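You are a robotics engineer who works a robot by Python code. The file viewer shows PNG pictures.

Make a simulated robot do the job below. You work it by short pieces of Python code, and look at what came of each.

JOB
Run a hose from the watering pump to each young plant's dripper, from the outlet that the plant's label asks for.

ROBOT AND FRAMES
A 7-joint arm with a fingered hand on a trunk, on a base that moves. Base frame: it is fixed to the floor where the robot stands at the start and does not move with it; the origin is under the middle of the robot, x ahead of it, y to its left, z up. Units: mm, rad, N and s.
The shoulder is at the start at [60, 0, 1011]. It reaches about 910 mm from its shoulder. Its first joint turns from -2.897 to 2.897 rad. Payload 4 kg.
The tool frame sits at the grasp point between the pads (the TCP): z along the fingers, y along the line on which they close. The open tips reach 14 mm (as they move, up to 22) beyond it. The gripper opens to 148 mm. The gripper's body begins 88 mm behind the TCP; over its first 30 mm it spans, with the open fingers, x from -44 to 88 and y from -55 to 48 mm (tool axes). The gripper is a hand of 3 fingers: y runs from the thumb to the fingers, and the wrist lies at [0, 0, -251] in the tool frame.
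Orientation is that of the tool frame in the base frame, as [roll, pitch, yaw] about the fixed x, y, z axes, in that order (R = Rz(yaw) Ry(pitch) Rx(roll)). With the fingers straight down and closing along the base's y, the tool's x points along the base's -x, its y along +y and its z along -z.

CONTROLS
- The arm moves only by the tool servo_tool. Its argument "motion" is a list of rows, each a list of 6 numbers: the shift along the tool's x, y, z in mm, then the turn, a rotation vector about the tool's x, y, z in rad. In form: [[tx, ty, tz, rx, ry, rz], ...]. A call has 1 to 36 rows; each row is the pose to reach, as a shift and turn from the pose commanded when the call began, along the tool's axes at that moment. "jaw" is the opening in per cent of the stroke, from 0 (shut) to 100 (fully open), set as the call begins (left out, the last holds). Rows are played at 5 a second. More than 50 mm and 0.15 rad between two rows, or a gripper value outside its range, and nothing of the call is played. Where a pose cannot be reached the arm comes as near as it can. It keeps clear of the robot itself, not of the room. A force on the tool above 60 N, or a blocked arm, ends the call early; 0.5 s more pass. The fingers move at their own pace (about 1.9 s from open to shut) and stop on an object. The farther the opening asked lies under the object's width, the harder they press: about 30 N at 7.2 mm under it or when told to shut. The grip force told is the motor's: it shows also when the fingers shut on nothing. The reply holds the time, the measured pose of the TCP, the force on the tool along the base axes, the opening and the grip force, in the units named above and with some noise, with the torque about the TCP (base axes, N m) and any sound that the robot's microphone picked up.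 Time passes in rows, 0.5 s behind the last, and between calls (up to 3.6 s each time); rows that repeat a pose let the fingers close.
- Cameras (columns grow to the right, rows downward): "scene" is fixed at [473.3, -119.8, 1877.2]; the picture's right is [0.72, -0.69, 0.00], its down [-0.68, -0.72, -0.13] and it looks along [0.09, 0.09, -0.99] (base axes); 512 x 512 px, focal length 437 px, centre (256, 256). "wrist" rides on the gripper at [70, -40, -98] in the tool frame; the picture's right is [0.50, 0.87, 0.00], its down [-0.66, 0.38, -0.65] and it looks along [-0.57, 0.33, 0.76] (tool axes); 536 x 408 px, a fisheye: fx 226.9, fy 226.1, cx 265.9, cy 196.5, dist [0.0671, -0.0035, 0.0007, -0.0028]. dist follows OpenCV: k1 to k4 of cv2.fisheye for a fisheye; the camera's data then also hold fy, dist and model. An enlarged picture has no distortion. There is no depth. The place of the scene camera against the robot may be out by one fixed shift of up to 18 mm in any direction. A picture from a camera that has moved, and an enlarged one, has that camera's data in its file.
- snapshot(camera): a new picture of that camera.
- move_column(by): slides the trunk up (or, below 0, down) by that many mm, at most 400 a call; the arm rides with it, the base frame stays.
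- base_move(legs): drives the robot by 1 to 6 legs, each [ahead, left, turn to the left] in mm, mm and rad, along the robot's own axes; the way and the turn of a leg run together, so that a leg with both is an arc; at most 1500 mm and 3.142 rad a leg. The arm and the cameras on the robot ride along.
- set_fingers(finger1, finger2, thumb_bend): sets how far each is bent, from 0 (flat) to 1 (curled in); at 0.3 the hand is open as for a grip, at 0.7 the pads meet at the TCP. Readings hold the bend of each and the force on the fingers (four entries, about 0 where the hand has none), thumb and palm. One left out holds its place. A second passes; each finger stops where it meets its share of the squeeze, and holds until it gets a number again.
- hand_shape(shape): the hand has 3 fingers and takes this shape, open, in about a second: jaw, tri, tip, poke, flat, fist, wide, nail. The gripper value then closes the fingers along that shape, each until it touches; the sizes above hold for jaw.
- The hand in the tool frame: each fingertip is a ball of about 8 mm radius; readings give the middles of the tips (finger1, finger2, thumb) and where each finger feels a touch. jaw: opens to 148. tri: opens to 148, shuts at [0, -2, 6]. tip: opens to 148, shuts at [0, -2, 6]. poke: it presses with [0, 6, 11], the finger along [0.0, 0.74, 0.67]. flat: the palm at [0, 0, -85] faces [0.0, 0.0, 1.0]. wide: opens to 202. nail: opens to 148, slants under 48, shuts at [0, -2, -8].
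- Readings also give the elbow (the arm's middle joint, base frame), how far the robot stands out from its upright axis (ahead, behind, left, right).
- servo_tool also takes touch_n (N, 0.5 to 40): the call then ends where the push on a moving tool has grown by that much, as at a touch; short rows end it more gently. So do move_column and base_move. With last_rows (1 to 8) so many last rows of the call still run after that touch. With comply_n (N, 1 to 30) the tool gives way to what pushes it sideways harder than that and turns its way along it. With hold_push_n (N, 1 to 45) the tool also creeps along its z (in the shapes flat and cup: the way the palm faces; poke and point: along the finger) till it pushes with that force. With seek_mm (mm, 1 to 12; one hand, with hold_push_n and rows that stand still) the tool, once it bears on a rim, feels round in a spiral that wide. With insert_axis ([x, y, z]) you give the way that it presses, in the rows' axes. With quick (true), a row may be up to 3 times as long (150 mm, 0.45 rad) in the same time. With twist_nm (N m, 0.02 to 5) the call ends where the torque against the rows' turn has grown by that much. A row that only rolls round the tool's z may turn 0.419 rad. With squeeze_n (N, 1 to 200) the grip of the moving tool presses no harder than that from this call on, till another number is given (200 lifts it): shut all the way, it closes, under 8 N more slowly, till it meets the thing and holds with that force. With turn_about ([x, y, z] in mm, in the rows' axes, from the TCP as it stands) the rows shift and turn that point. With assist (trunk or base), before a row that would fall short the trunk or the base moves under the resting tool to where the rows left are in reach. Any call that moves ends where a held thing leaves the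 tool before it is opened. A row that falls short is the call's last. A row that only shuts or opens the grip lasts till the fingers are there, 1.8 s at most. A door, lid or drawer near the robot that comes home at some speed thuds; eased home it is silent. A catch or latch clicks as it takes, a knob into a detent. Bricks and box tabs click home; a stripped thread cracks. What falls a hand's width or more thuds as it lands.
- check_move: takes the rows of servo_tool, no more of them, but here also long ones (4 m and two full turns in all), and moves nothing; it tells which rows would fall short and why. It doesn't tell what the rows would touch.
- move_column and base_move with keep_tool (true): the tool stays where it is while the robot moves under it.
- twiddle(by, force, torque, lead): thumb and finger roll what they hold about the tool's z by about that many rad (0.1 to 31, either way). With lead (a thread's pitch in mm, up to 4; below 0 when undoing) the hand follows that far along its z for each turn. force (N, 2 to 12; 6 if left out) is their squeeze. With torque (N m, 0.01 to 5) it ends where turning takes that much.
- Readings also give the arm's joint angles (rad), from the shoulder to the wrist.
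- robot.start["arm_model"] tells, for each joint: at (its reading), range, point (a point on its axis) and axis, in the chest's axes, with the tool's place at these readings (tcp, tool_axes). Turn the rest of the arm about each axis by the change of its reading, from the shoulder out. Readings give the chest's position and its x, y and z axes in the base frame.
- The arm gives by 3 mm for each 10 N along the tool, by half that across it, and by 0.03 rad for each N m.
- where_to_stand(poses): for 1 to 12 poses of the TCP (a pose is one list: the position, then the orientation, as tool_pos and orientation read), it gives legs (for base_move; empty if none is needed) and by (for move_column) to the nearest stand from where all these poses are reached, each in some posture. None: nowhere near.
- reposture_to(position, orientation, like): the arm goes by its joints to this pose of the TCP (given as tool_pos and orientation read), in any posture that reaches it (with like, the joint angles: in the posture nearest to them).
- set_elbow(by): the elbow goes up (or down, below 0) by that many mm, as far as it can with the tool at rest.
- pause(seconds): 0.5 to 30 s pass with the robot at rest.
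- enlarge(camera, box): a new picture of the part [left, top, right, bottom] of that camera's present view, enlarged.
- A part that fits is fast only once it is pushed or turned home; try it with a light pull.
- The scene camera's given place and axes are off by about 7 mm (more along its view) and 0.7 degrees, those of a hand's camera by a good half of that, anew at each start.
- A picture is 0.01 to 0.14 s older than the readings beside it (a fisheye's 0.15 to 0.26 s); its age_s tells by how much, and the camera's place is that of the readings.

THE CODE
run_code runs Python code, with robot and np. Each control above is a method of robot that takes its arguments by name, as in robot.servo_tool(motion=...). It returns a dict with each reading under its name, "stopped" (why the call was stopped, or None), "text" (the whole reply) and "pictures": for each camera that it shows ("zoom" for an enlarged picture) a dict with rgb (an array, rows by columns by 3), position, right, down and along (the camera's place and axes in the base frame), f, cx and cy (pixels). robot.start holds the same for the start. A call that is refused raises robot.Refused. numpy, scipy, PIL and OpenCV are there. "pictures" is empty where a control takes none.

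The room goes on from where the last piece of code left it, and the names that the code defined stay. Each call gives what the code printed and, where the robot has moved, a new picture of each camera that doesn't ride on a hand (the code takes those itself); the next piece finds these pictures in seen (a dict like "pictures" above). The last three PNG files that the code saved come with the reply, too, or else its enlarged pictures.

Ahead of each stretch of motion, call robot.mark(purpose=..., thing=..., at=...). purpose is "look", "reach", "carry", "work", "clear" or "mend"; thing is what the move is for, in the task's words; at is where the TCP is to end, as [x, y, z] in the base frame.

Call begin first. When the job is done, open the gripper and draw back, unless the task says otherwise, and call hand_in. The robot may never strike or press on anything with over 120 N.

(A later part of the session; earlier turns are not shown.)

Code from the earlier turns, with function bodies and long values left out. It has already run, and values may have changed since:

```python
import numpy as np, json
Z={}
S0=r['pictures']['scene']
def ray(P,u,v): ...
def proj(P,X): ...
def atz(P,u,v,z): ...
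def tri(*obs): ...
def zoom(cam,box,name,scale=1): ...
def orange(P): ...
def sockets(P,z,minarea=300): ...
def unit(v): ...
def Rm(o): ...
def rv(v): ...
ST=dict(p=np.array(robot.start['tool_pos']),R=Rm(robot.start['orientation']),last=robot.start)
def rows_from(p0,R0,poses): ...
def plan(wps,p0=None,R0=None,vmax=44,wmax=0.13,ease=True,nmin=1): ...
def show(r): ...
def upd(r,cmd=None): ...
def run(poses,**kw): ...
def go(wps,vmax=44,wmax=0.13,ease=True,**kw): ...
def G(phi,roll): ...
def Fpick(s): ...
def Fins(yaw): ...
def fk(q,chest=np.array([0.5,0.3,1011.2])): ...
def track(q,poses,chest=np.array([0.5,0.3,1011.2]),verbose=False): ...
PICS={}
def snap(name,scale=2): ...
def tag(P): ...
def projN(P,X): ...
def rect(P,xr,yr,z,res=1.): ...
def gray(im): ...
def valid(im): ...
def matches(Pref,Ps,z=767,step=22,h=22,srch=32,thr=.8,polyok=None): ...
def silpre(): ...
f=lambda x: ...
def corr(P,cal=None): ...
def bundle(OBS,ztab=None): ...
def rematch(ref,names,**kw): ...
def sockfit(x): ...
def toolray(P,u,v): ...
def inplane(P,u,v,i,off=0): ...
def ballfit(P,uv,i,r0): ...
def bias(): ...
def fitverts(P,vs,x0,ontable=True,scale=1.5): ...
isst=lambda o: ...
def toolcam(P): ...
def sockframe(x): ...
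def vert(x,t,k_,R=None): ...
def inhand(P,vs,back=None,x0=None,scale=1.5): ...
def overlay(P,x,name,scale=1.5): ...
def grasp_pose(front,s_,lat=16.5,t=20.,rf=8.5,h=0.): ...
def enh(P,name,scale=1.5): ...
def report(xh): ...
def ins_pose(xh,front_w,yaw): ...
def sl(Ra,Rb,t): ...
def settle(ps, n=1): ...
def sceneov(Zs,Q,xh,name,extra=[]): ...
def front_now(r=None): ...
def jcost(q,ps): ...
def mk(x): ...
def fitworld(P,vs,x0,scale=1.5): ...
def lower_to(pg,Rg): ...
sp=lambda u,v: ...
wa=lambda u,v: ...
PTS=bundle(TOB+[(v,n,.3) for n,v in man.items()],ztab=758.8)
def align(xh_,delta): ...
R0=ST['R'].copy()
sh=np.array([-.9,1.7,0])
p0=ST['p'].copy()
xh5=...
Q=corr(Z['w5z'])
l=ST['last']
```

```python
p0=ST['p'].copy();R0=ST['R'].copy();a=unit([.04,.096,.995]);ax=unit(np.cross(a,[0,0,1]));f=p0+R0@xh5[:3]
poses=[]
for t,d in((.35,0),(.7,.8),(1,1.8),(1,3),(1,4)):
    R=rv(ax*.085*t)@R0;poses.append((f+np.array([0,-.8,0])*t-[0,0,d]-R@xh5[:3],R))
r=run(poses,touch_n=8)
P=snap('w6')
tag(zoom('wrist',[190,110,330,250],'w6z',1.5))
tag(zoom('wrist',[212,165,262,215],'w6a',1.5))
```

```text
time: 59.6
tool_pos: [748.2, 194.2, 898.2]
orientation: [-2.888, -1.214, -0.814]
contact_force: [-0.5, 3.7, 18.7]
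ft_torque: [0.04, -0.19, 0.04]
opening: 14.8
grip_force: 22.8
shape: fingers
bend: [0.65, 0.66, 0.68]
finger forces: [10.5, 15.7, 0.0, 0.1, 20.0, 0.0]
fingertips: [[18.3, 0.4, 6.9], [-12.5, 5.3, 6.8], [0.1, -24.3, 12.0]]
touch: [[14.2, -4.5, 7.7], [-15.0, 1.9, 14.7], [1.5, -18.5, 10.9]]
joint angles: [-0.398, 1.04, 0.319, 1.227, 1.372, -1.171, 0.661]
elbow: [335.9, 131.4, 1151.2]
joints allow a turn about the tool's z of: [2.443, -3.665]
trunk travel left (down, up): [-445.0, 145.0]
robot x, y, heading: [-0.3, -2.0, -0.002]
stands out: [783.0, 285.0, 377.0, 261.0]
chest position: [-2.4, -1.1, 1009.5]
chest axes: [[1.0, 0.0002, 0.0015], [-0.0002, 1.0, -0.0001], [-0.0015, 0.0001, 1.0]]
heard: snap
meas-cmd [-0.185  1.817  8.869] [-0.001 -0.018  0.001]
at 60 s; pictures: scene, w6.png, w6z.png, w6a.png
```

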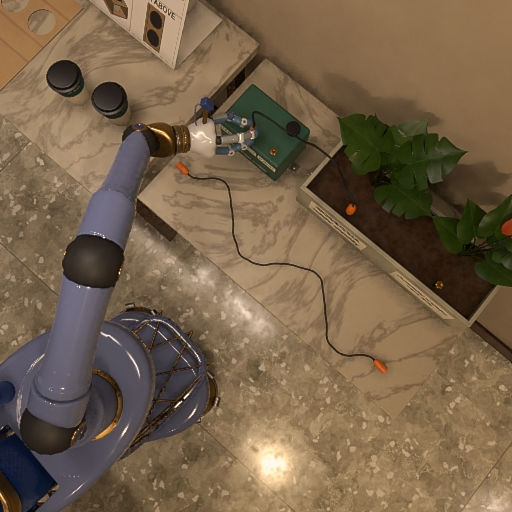

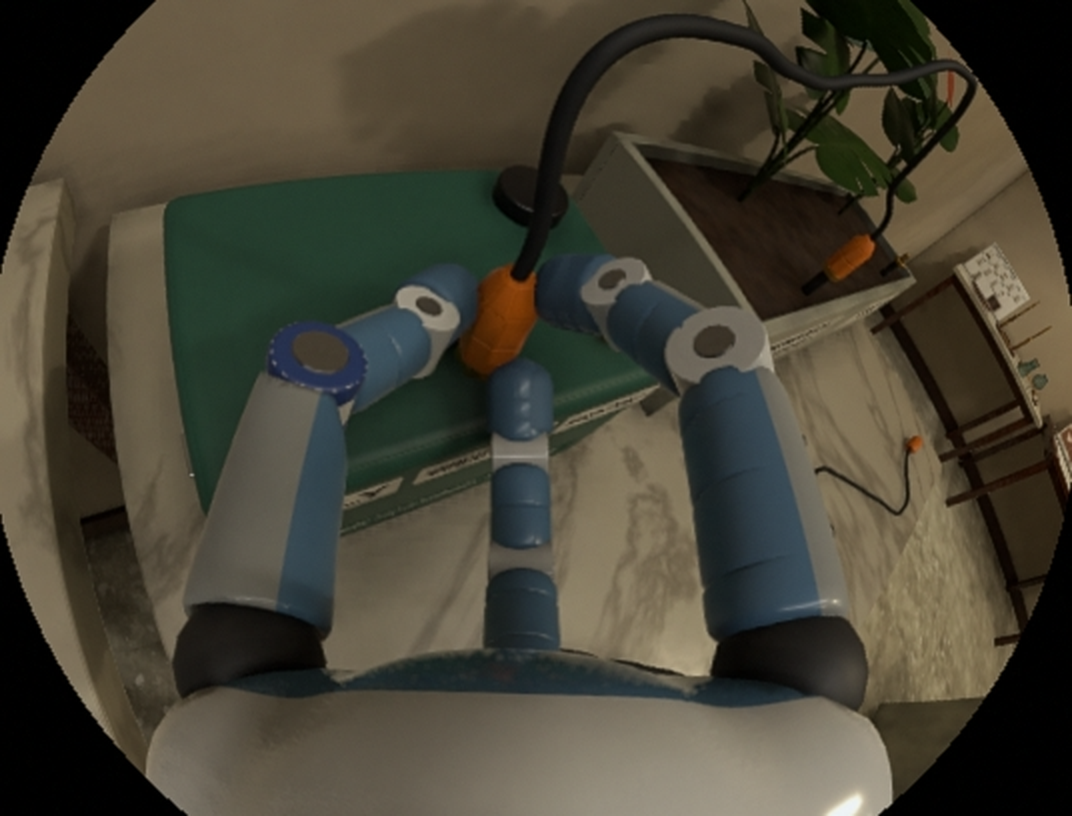

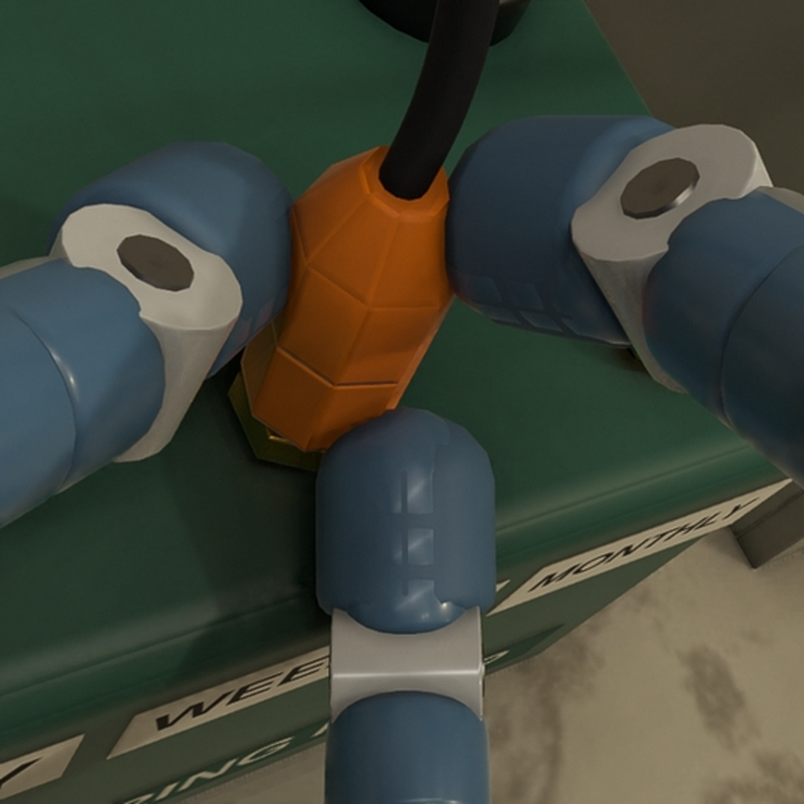

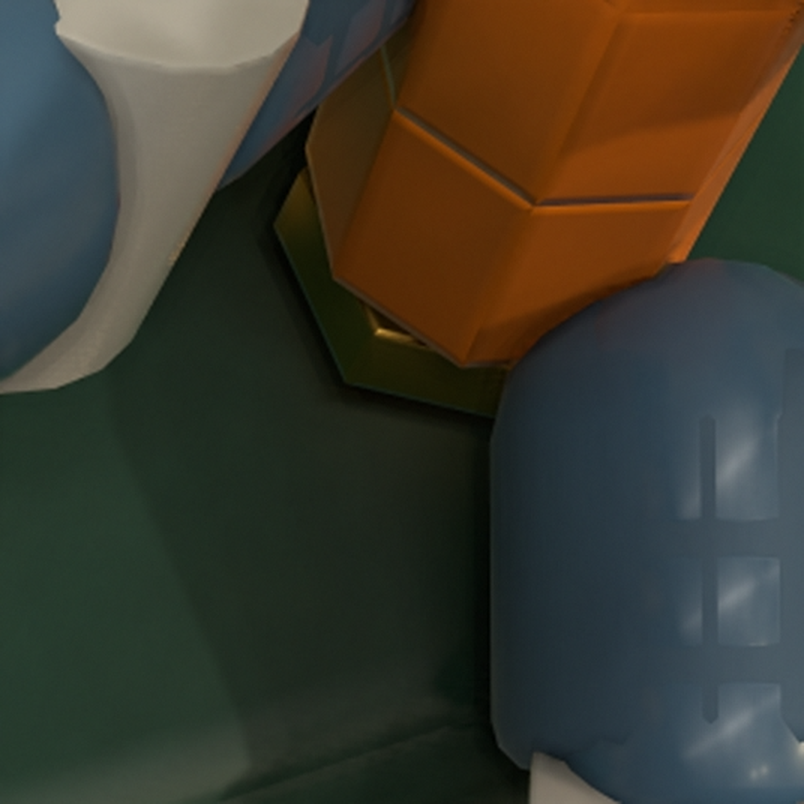

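```python
p0=ST['p'].copy();R0=ST['R'].copy()
r=run([(p0+np.array([0,1.5,0])*min(1,d/12)+[0,0,d],R0) for d in(4,9,13,16,17.5)])
P=snap('w7')
tag(zoom('wrist',[190,110,330,250],'w7z',1.5))
print(sockets(corr(Z['e1']),768.2)[0],sockets(corr(Z['e2']),768.2)[1])
C0=corr(S0)
print('nbr corner',tri((C0,110,208),(corr(PICS['s2']),332/2,569/2)),tri((C0,110,208),(corr(PICS['s1']),348/2,553/2)))
for z in(800,830):print(z,atz(C0,110,208,z),atz(C0,259,46,z))
for z in(900,930,960):print('cup',z,atz(C0,109.5,98,z),np.linalg.norm(atz(C0,92,98,z)-atz(C0,127,98,z)))
```

```text
time: 61.1
tool_pos: [747.7, 193.7, 905.6]
orientation: [-2.944, -1.195, -0.76]
contact_force: [-1.9, -0.1, -7.1]
ft_torque: [-0.02, 0.18, 0.01]
opening: 14.7
grip_force: 15.6
shape: fingers
bend: [0.66, 0.63, 0.68]
finger forces: [9.4, 6.5, 0.1, 0.0, 16.0, 0.1]
fingertips: [[13.9, 2.6, 6.5], [-17.3, 4.7, 9.2], [-0.5, -21.8, 11.7]]
touch: [[12.1, -0.8, 8.2], [-19.0, 0.4, 14.1], [0.1, -17.2, 11.6]]
joint angles: [-0.389, 1.021, 0.332, 1.225, 1.398, -1.168, 0.616]
elbow: [339.8, 126.9, 1156.4]
joints allow a turn about the tool's z of: [2.443, -3.491]
trunk travel left (down, up): [-445.0, 145.0]
robot x, y, heading: [-0.3, -2.0, -0.002]
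stands out: [783.0, 285.0, 376.0, 261.0]
chest position: [0.3, 0.1, 1010.4]
chest axes: [[1.0, -0.0002, -0.0006], [0.0002, 1.0, -0.0003], [0.0006, 0.0003, 1.0]]
meas-cmd [-0.685 -0.183 -1.231] [-0.001  0.01   0.003]
{'c': array([598.363, 290.4  ]), 's': array([-0.009,  1.   ]), 't': (np.float64(-20.929492925487626), np.float64(19.146024123339323)), 'w': (np.float64(-9.223246139545237), np.float64(9.287610100344805))} {'c': array([ 611.386, -418.749]), 's': array([ 0.024, -1.   ]), 't': (np.float64(-20.568673970204998), np.float64(18.80734090168979)), 'w': (np.float64(-9.480907209157765), np.float64(9.398998575030726))}
nbr corner (array([395.213, 330.222, 800.149]), [3.0, 3.0]) (array([394.204, 329.38 , 798.501]), [1.3, 1.3])
800 [393.675 327.579 800.   ] [967.737 388.576 800.   ]
830 [395.849 315.136 830.   ] [953.806 374.422 830.   ]
cup 900 [574.276 487.558 900.   ] 82.30428523710295
cup 930 [571.085 468.881 930.   ] 79.75706563925776
cup 960 [567.894 450.203 960.   ] 77.20984604141259
at 61 s; pictures: scene, w7.png, w7z.png
```

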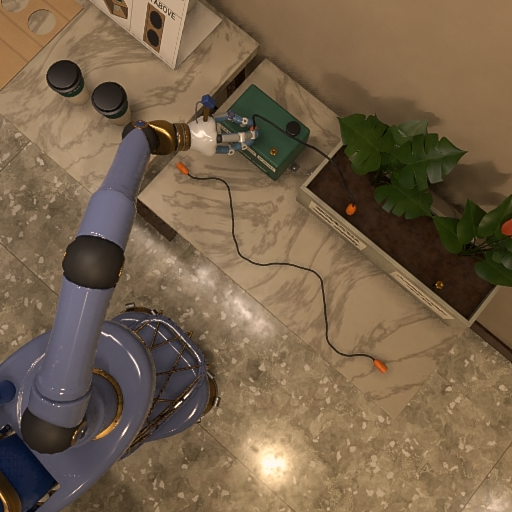

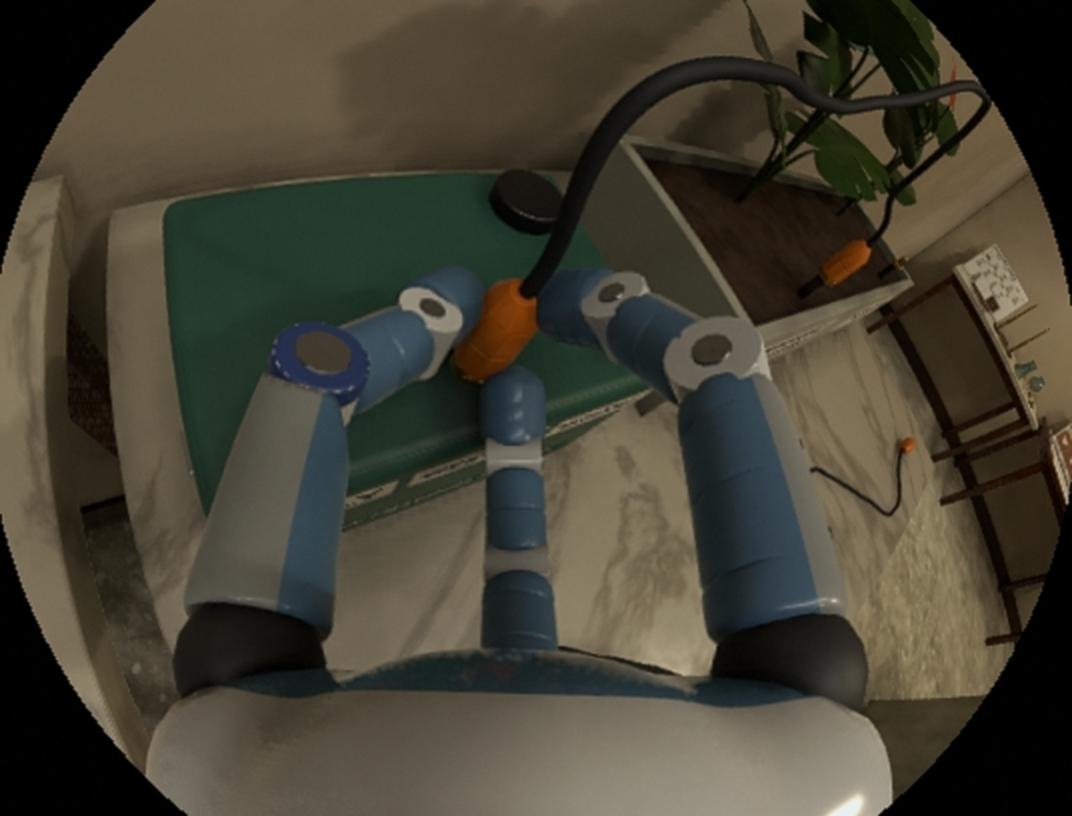

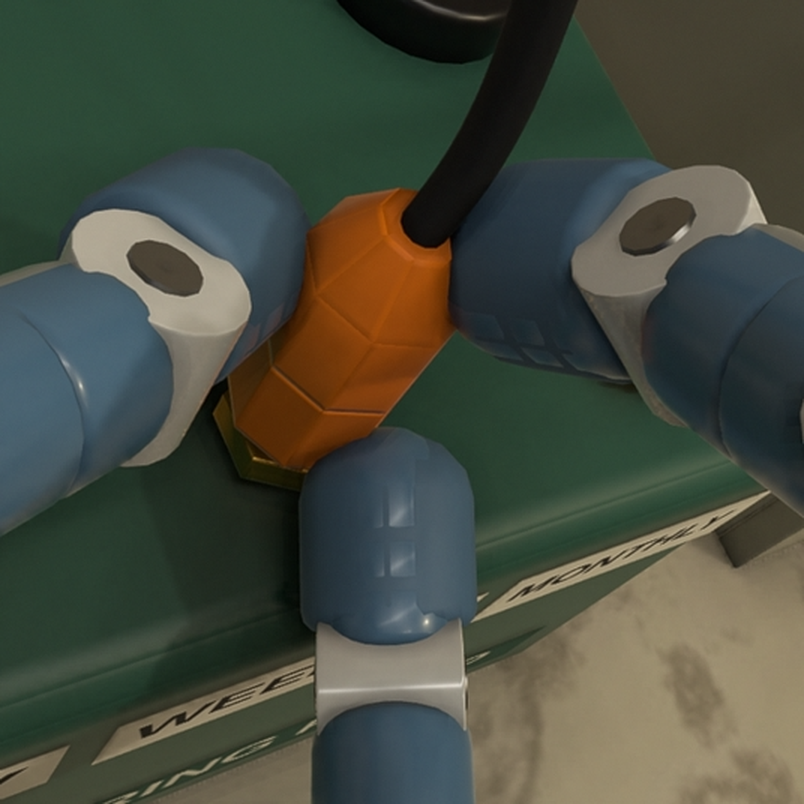

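```python
p0=ST['p'].copy();R0=ST['R'].copy();zt=R0[:,2];yt=R0[:,1]
w2=p0-zt*38+yt*6+[0,0,4]
robot.mark(purpose='clear',thing='socket on the WEEKLY outlet',at=w2.tolist())
r=robot.set_fingers(thumb_bend=.55);upd(r);print(r['tool_pos'],r['contact_force'],r['fingertips'])
r=run([(p0-zt*2+yt*4+[0,0,1],R0),(p0-zt*14+yt*6+[0,0,3],R0),(w2,R0)])
P=snap('w8')
tag(zoom('wrist',[205,100,305,200],'w8z',1.5))
zoom('scene',[165,145,235,215],'sL1',1.5)
print(sockets(corr(Z['sL1']),768.2))
```

```text
meas-cmd [-1.185 -0.683  1.469] [-0.003  0.001 -0.002]
[747.2, 193.2, 908.3] [-5.0, -4.3, 0.2] [[12.9, -6.8, 3.8], [-20.4, 2.0, 9.0], [0.2, -47.5, 8.0]]
time: 63.3
tool_pos: [729.3, 198.9, 918.8]
orientation: [-2.93, -1.2, -0.775]
contact_force: [-0.4, 0.3, -0.8]
ft_torque: [0.01, 0.03, 0.02]
opening: 14.2
grip_force: 0.0
shape: fingers
bend: [0.73, 0.69, 0.55]
finger forces: [0.0, 0.0, 0.0, 0.0, 0.0, 0.0]
fingertips: [[8.6, -9.7, 0.6], [-11.8, -2.4, 5.8], [0.0, -36.8, 6.8]]
joint angles: [-0.4, 0.965, 0.339, 1.306, 1.403, -1.194, 0.651]
elbow: [329.0, 128.5, 1173.9]
joints allow a turn about the tool's z of: [2.443, -3.665]
trunk travel left (down, up): [-445.0, 145.0]
robot x, y, heading: [-0.3, -2.0, -0.002]
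stands out: [768.0, 285.0, 381.0, 261.0]
chest position: [-0.5, 0.7, 1009.2]
chest axes: [[1.0, 0.0001, 0.0004], [-0.0001, 1.0, -0.0003], [-0.0004, 0.0003, 1.0]]
stopped in row 3: the held thing left the tool; the commanded pose is now the measured one
meas-cmd [0. 0. 0.] [0. 0. 0.]
[{'c': array([598.357, 290.449]), 's': array([-0.009,  1.   ]), 't': (np.float64(-21.229157052744025), np.float64(19.311335995246232)), 'w': (np.float64(-9.389449293819084), np.float64(9.465719283651417))}]
at 63 s; pictures: scene, w8.png, w8z.png, sL1.png
```

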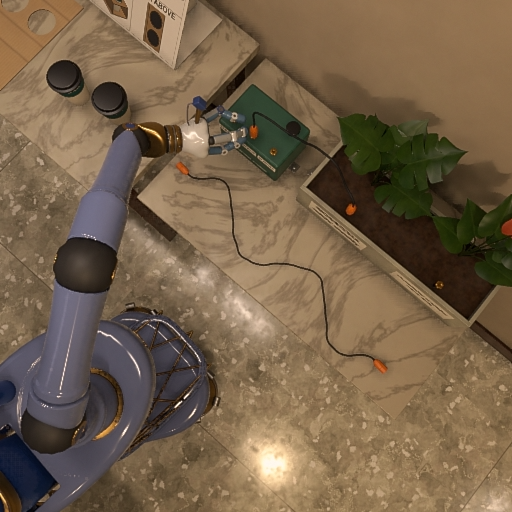

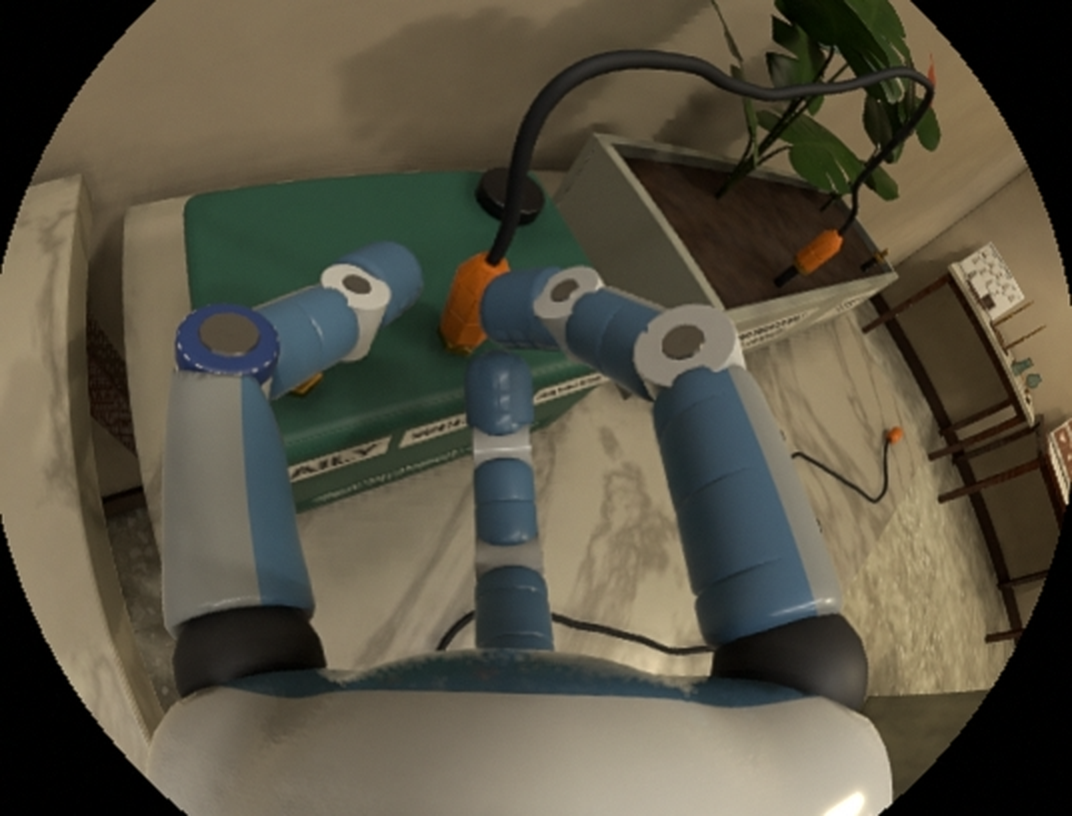

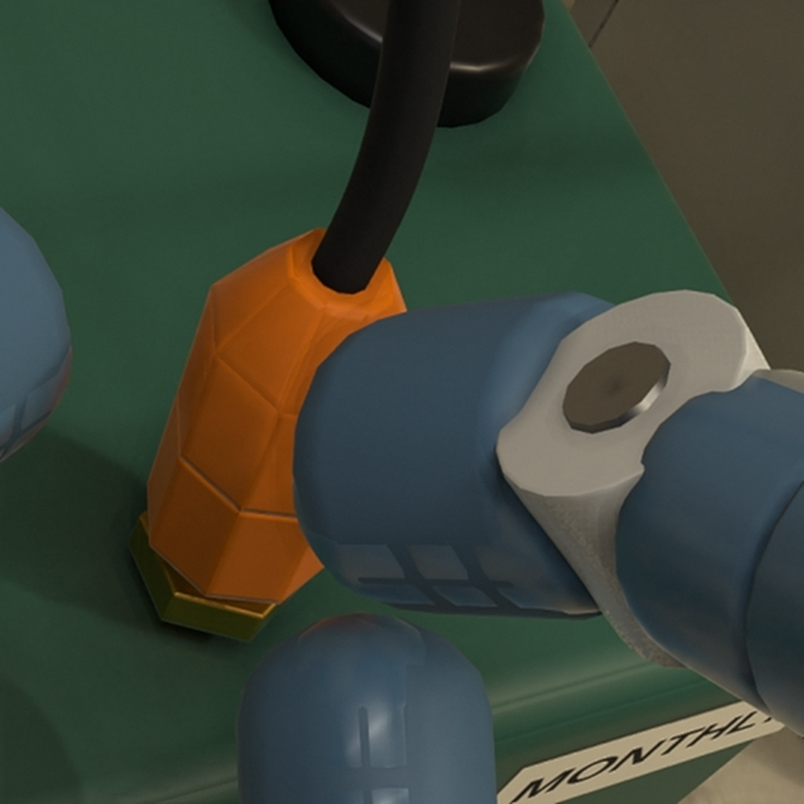

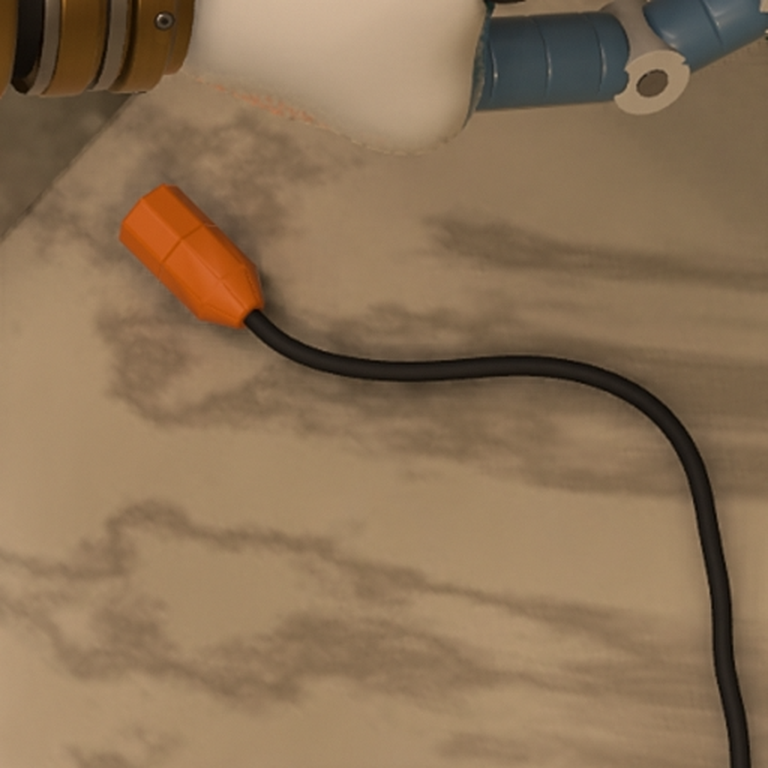

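```python
l1=sockets(corr(Z['sL1']),768.2)[0]
L1s=np.r_[l1['s'],0];L1f=np.r_[l1['c'],768.2]+L1s*18.0
pg,Rg=grasp_pose(L1f,L1s,lat=17.5,t=21)
p0=ST['p'].copy();R0=ST['R'].copy();zt=R0[:,2]
ps=settle(plan([(p0-zt*45,sl(R0,Rg,.05)),(np.array([625,262,895.]),sl(R0,Rg,.6)),(pg+[0,0,60],sl(R0,Rg,.95)),(pg+[0,0,20],Rg)]))
c_,mx,Qs=jcost(ST['last']['joint angles'],ps);print(pg,len(ps),c_,mx,Qs[-1])
c=robot.check_move(motion=rows_from(ST['p'],ST['R'],ps));print(c['text'])
if 'every row' in c['text']:
    robot.mark(purpose='reach',thing='long hose, pump end',at=pg.tolist())
    r=run(ps,jaw=37)
    r=robot.set_fingers(finger1=.70,finger2=.70,thumb_bend=.55);show(r);upd(r)
    P=snap('l1')
    tag(zoom('wrist',[180,80,320,220],'l1z',1.5))
```

```text
[584.936 285.739 776.716] 18 0.17414498090246103 0.10564069459188552 [ 0.09   1.061  0.886  1.344  2.469 -0.908  0.803]
every row is in reach
fingertips at the last pose, as now bent (base frame): [[596.0, 277.0, 792.0], [589.0, 299.0, 793.0], [623.0, 287.0, 790.0]]
time: 67.2
tool_pos: [586.0, 285.4, 794.9]
orientation: [-3.103, 0.258, -1.559]
contact_force: [0.4, 0.3, -0.1]
ft_torque: [-0.03, 0.0, 0.0]
opening: 54.0
grip_force: 0.0
shape: jaw
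bend: [0.55, 0.56, 0.55]
finger forces: [0.0, 0.1, 0.0, 0.0, 0.1, 0.0]
fingertips: [[30.7, 17.4, 5.9], [-29.7, 16.9, 5.9], [-0.4, -35.3, 6.0]]
joint angles: [0.089, 1.061, 0.883, 1.342, 2.468, -0.909, 0.798]
elbow: [363.6, 1.0, 1155.6]
joints allow a turn about the tool's z of: [2.443, -4.014]
trunk travel left (down, up): [-445.0, 145.0]
robot x, y, heading: [-0.3, -2.0, -0.002]
stands out: [658.0, 285.0, 339.0, 261.0]
chest position: [0.0, 0.4, 1009.2]
chest axes: [[1.0, 0.0, -0.0002], [0.0, 1.0, 0.0], [0.0002, 0.0, 1.0]]
meas-cmd [ 1.064 -0.339 -1.816] [-0.004 -0.004  0.002]
time: 68.4
tool_pos: [586.0, 285.5, 795.1]
orientation: [-3.103, 0.258, -1.555]
contact_force: [-0.5, -1.3, 0.2]
mean force: [-0.06, 0.05, -0.37]
ft_torque: [0.01, 0.01, -0.04]
opening: 25.8
grip_force: 0.1
shape: fingers
bend: [0.69, 0.69, 0.56]
finger forces: [0.0, 0.0, 0.0, 0.1, 0.0, 0.0]
fingertips: [[8.2, 5.9, 6.0], [-7.7, 4.3, 6.1], [-0.4, -35.3, 6.0]]
joint angles: [0.089, 1.059, 0.883, 1.342, 2.468, -0.909, 0.798]
elbow: [363.6, 1.0, 1155.6]
trunk travel left (down, up): [-445.0, 145.0]
robot x, y, heading: [-0.3, -2.0, -0.002]
stands out: [658.0, 285.0, 324.0, 261.0]
chest position: [0.0, 0.5, 1009.2]
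chest axes: [[1.0, 0.0, -0.0001], [0.0, 1.0, -0.0001], [0.0001, 0.0001, 1.0]]
meas-cmd [ 1.064 -0.239 -1.616] [-0.004 -0.004  0.006]
at 68 s; pictures: scene, l1.png, l1z.png
```

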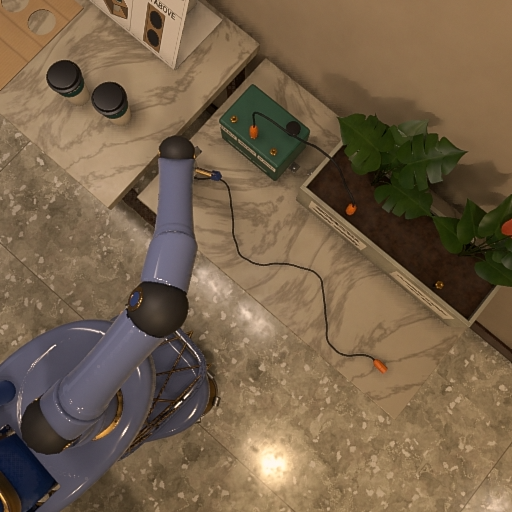

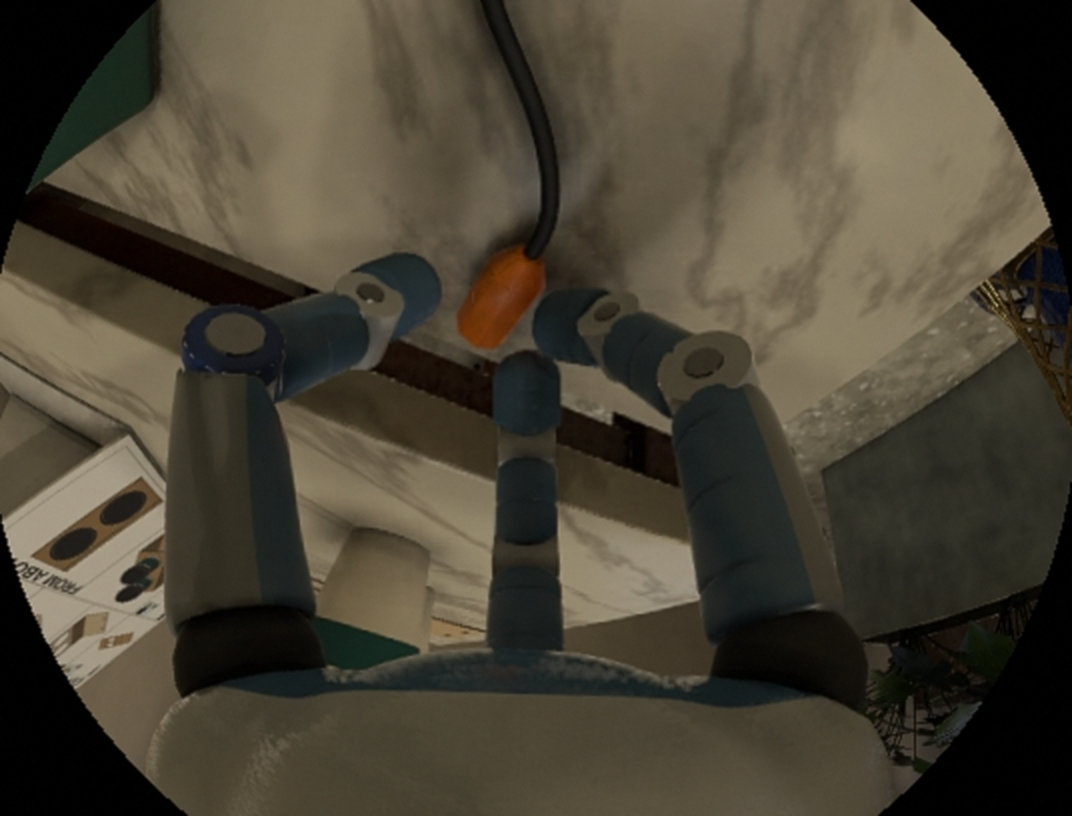

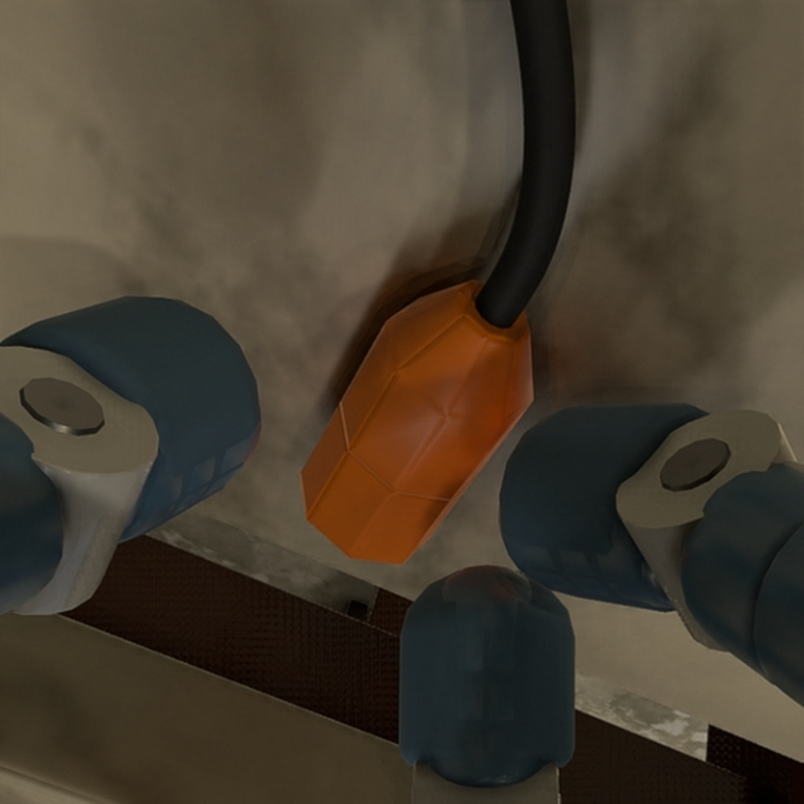

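```python
x=fitworld(Z['l1z'],[{2:(301,474),1:(306,517),0:(347,556),-1:(403,563)},{2:(340,401),1:(348,450),0:(394,491),-1:(449,500)},{2:(387,322),1:(396,372),0:(447,415),-2:(533,400)}],[*L1f,np.arctan2(L1s[1],L1s[0]),0,0])
print(L1f,np.arctan2(L1s[1],L1s[0]))
pg,Rg=grasp_pose(x[:3],[np.cos(x[3]),np.sin(x[3]),0],t=21,lat=16);pg[2]=777.0;print(pg,ST['last']['tool_pos'])
def lower2(pg,Rg):
    b=bias();b[2]=-0.5;pc=pg-b;h=ST['p'][2]-pc[2]
    ds=[d for d in(h-4,h-9,h-13.5) if d>3.5]+[2.5,1.2,.4,0]
    r=run([(np.r_[pc[:2],pc[2]+d],Rg) for d in ds],touch_n=1.8)
    if r['stopped']: ST['p']=np.r_[pc[:2],r['tool_pos'][2]];ST['R']=Rg.copy()
    print('off',np.array(r['tool_pos'])-pg);return r
r=lower2(pg,Rg)
P=snap('l2')
tag(zoom('wrist',[180,90,320,230],'l2z',1.5))
```

```text
[596.418 307.578 768.45    1.588  -0.013  -0.017] 0.6955091655932675 -0.005281631026946343
[598.197 308.448 768.2  ] 1.5796605473757734
[584.856 284.781 777.   ] [586.0, 285.5, 795.1]
time: 70.0
tool_pos: [584.6, 284.3, 776.0]
orientation: [-3.101, 0.257, -1.548]
contact_force: [-0.1, -0.5, 1.9]
ft_torque: [-0.04, 0.02, -0.03]
opening: 24.9
grip_force: 1.6
shape: fingers
bend: [0.7, 0.69, 0.56]
finger forces: [2.4, 0.0, 0.0, 0.0, 0.1, 0.1]
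fingertips: [[7.2, 4.3, 7.0], [-7.7, 4.3, 6.1], [-0.4, -35.3, 6.0]]
touch: [[6.0, 0.4, 12.5], -, -]
joint angles: [0.086, 1.087, 0.869, 1.351, 2.449, -0.878, 0.796]
elbow: [371.1, 3.0, 1147.0]
joints allow a turn about the tool's z of: [2.443, -4.014]
trunk travel left (down, up): [-445.0, 145.0]
robot x, y, heading: [-0.3, -2.0, -0.002]
stands out: [657.0, 285.0, 323.0, 261.0]
chest position: [-0.1, 0.4, 1009.2]
chest axes: [[1.0, 0.0, 0.0], [0.0, 1.0, 0.0], [0.0, 0.0, 1.0]]
meas-cmd [ 0.808 -0.72  -1.5  ] [-0.005 -0.006  0.004]
off [-0.256 -0.481 -1.   ]
at 70 s; pictures: scene, l2.png, l2z.png
```

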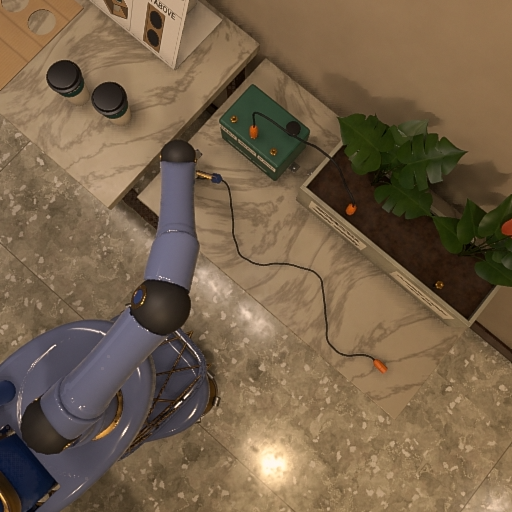

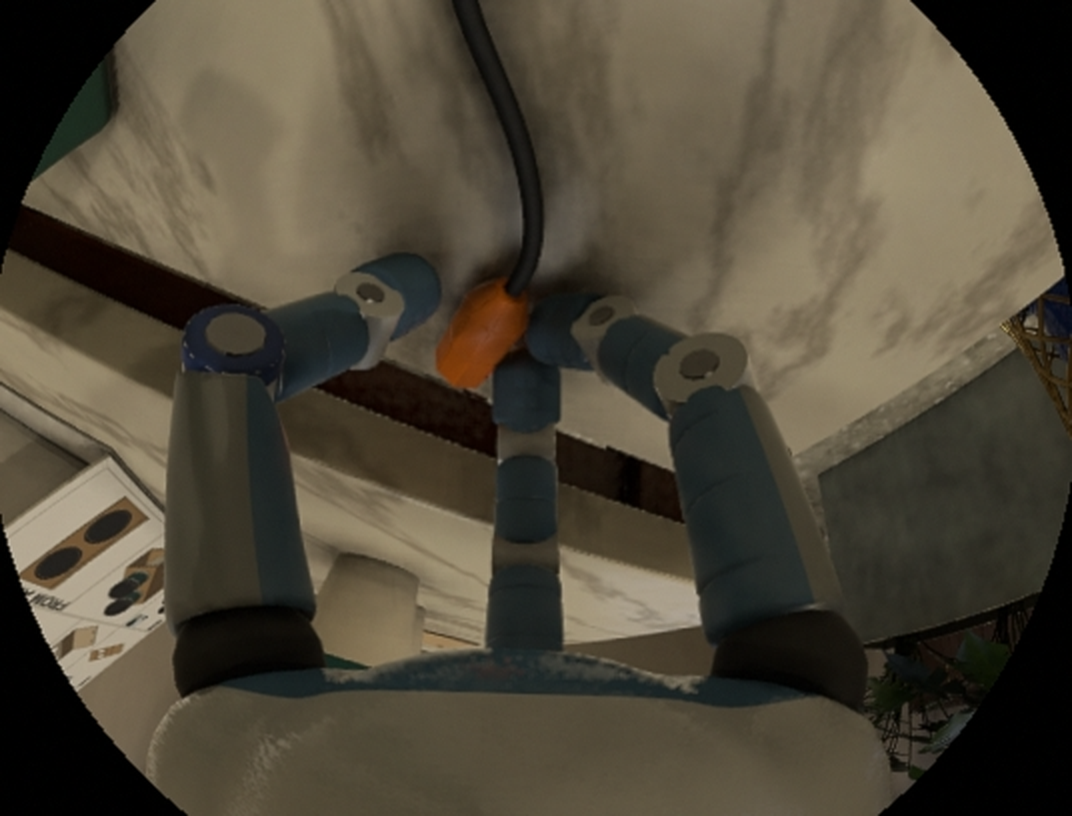

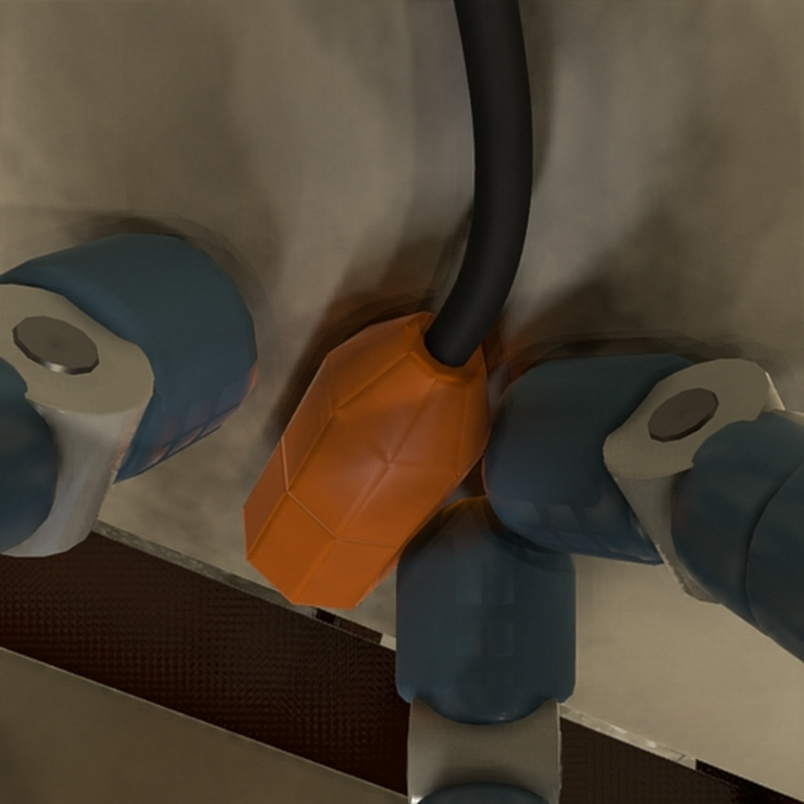

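```python
r=robot.set_fingers(thumb_bend=.72);show(r);upd(r)
DL=PTS['dl'][0]
robot.mark(purpose='carry',thing='long hose, pump end, to the DAILY outlet',at=[745,257,930])
p0=ST['p'].copy();R0=ST['R'].copy()
r=run([(p0+[0,0,d],R0) for d in(4,9,16,26,36,42,44,44.5)])
P=snap('l3')
tag(zoom('wrist',[190,110,330,250],'l3z',1.5))
```

```text
time: 71.3
tool_pos: [585.0, 283.5, 778.8]
orientation: [-3.095, 0.266, -1.55]
contact_force: [0.4, -1.1, 7.3]
mean force: [1.07, -0.68, 4.74]
ft_torque: [-0.03, -0.2, -0.03]
opening: 14.6
grip_force: 22.9
shape: fingers
bend: [0.69, 0.69, 0.68]
finger forces: [9.6, 10.1, 0.0, 0.0, 26.5, 0.1]
fingertips: [[6.4, 7.0, 6.7], [-8.7, 6.7, 6.2], [-0.5, -20.4, 10.9]]
touch: [[6.8, 2.1, 7.4], [-6.7, 1.3, 8.9], [1.8, -19.7, 13.1]]
joint angles: [0.093, 1.082, 0.873, 1.36, 2.449, -0.869, 0.796]
elbow: [368.6, -0.1, 1146.5]
trunk travel left (down, up): [-445.0, 145.0]
robot x, y, heading: [-0.3, -2.0, -0.002]
stands out: [641.0, 285.0, 322.0, 261.0]
chest position: [-0.4, 0.2, 1009.3]
chest axes: [[1.0, 0.0, 0.0004], [0.0, 1.0, 0.0002], [-0.0004, -0.0002, 1.0]]
meas-cmd [ 1.208 -1.52   1.3  ] [ 0.004 -0.011  0.   ]
time: 73.0
tool_pos: [583.9, 282.9, 821.7]
orientation: [-3.104, 0.265, -1.551]
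contact_force: [0.0, 0.6, 0.1]
ft_torque: [-0.01, -0.01, -0.01]
opening: 14.7
grip_force: 19.1
shape: fingers
bend: [0.69, 0.69, 0.68]
finger forces: [9.4, 9.8, 0.0, 0.0, 18.6, 0.0]
fingertips: [[6.7, 5.6, 6.3], [-8.1, 6.6, 6.1], [-0.7, -22.4, 11.0]]
touch: [[7.4, 1.1, 7.2], [-7.0, 1.6, 9.5], [0.1, -16.6, 10.7]]
joint angles: [0.106, 1.026, 0.916, 1.339, 2.487, -0.953, 0.785]
elbow: [360.4, -1.5, 1166.8]
joints allow a turn about the tool's z of: [2.443, -4.014]
trunk travel left (down, up): [-445.0, 145.0]
robot x, y, heading: [-0.3, -2.0, -0.002]
stands out: [642.0, 285.0, 323.0, 261.0]
chest position: [0.0, 0.5, 1009.2]
chest axes: [[1.0, 0.0, -0.0001], [0.0, 1.0, -0.0001], [0.0001, 0.0001, 1.0]]
meas-cmd [ 0.108 -2.12  -0.3  ] [ 0.003 -0.003  0.001]
at 73 s; pictures: scene, l3.png, l3z.png
```

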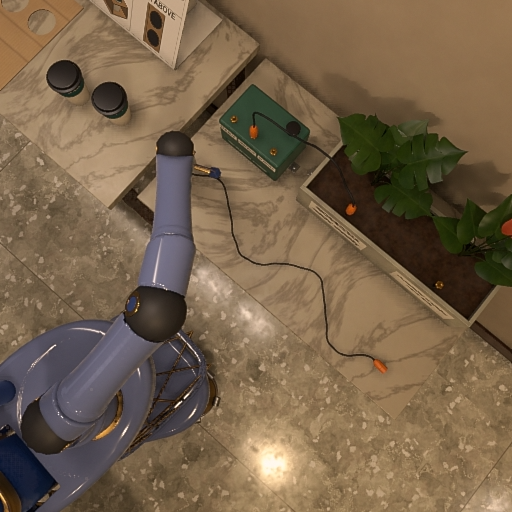

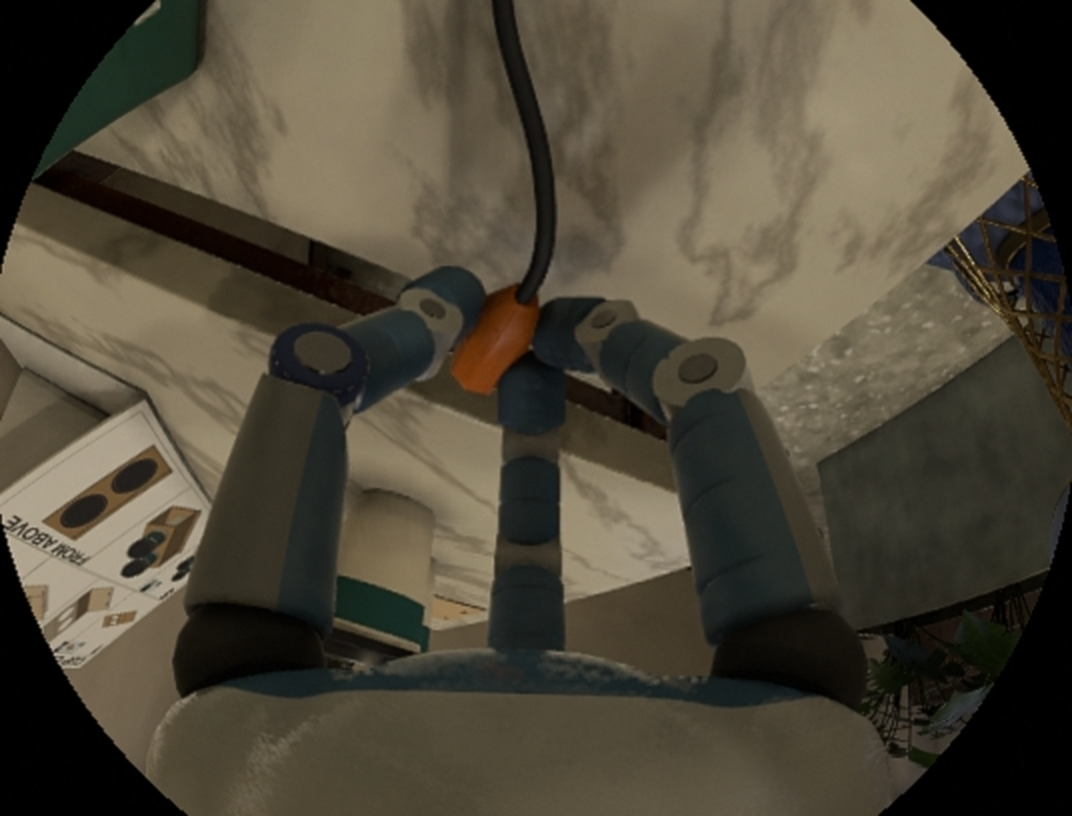

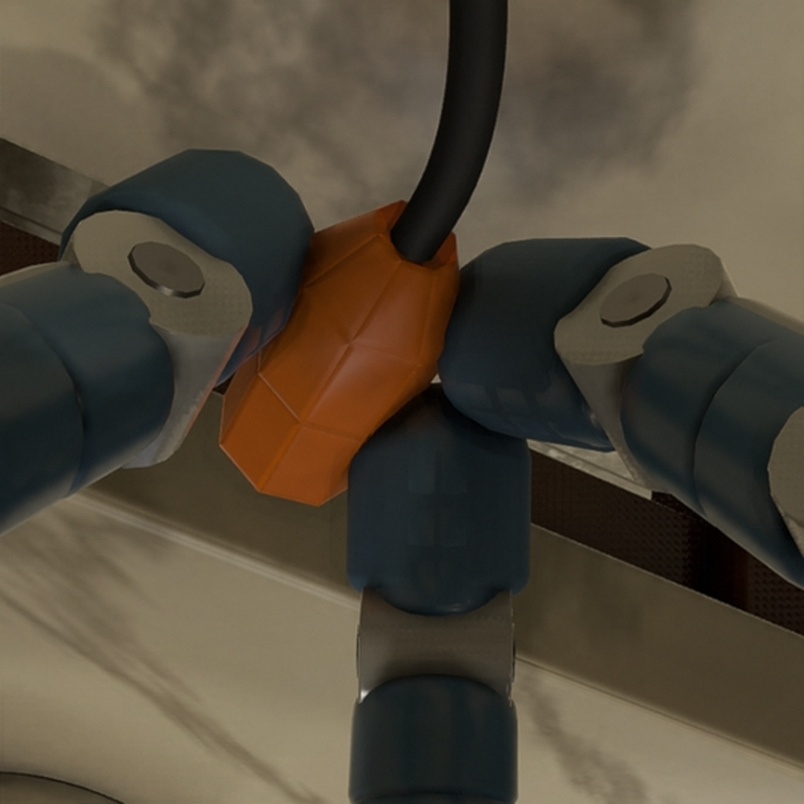

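```python
xh=inhand(Z['l3z'],[{1:(220,443),0:(258,491),-1:(318,507)},{1:(259,374),0:(300,423),-1:(362,440)},{0:(351,345),-1:(419,363)}],back=(422,240));report(xh)
YAW=-.45
pe,Re=ins_pose(xh,DL+[-1,-1.5,19],YAW);R0=ST['R'];p0=ST['p']
ps=settle(plan([(np.array([612,278,875.]),sl(R0,Re,.3)),(np.array([690,268,928.]),sl(R0,Re,.82)),(pe,Re)],vmax=40))
c_,mx,Qs=jcost(ST['last']['joint angles'],ps);print(pe,len(ps),mx,Qs[-1]);print('wrist',np.array([p-R[:,2]*251 for p,R in ps[::3]+ps[-1:]]).round())
c=robot.check_move(motion=rows_from(ST['p'],ST['R'],ps));print(c['text'])
if 'every row' in c['text']:
    robot.mark(purpose='carry',thing='long hose, pump end, to the DAILY outlet',at=pe.tolist())
    r=run(ps)
P=snap('d1')
tag(zoom('wrist',[190,110,330,250],'d1z',1.5))
tag(zoom('wrist',[200,170,260,230],'d1a',1.5))
```

```text
front [-21.835  -6.     17.146] back dir [ 0.97  -0.056 -0.236] angles deg [ -3.308 -13.64   14.815] rms 0.8679905630858938 sd [1.091 0.329 1.27  0.008 0.014 0.018]
tip in socket frame [29.592 13.228 -3.979] 13.81313167826756
tip in socket frame [15.224 13.372 -7.672] 15.416393785091097
tip in socket frame [ 22.874 -15.153  -0.773] 15.172530929122209
[743.666 253.328 933.29 ] 19 0.09843836291183039 [-0.514  1.035  0.263  1.195  1.315 -1.188  0.641]
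wrist [[ 574.  226. 1070.]
 [ 555.  280. 1107.]
 [ 530.  331. 1115.]
 [ 509.  367. 1096.]
 [ 500.  381. 1054.]
 [ 520.  363.  999.]
 [ 524.  359.  992.]
 [ 524.  359.  992.]]
every row is in reach
fingertips at the last pose, as now bent (base frame): [[749.0, 244.0, 937.0], [745.0, 246.0, 923.0], [763.0, 268.0, 931.0]]
time: 77.2
tool_pos: [745.6, 252.9, 932.1]
orientation: [-2.887, -1.33, -0.709]
contact_force: [-0.5, -0.4, -1.2]
ft_torque: [-0.02, 0.0, -0.02]
opening: 14.7
grip_force: 19.7
shape: fingers
bend: [0.69, 0.69, 0.68]
finger forces: [9.4, 10.7, 0.0, 0.1, 18.7, 0.0]
fingertips: [[6.7, 5.6, 6.3], [-8.1, 6.6, 6.1], [-0.7, -22.4, 11.0]]
touch: [[5.9, 1.2, 6.4], [-8.2, 1.5, 9.0], [-0.2, -17.1, 10.8]]
joint angles: [-0.511, 1.037, 0.264, 1.194, 1.306, -1.187, 0.648]
elbow: [324.1, 159.1, 1151.9]
joints allow a turn about the tool's z of: [2.443, -3.665]
trunk travel left (down, up): [-445.0, 145.0]
robot x, y, heading: [-0.3, -2.0, -0.002]
stands out: [778.0, 285.0, 419.0, 261.0]
chest position: [0.4, -0.2, 1009.2]
chest axes: [[1.0, 0.0, -0.0002], [0.0, 1.0, -0.0001], [0.0002, 0.0001, 1.0]]
meas-cmd [ 1.934 -0.428 -1.19 ] [ 0.001 -0.006  0.002]
at 77 s; pictures: scene, d1.png, d1z.png, d1a.png
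```

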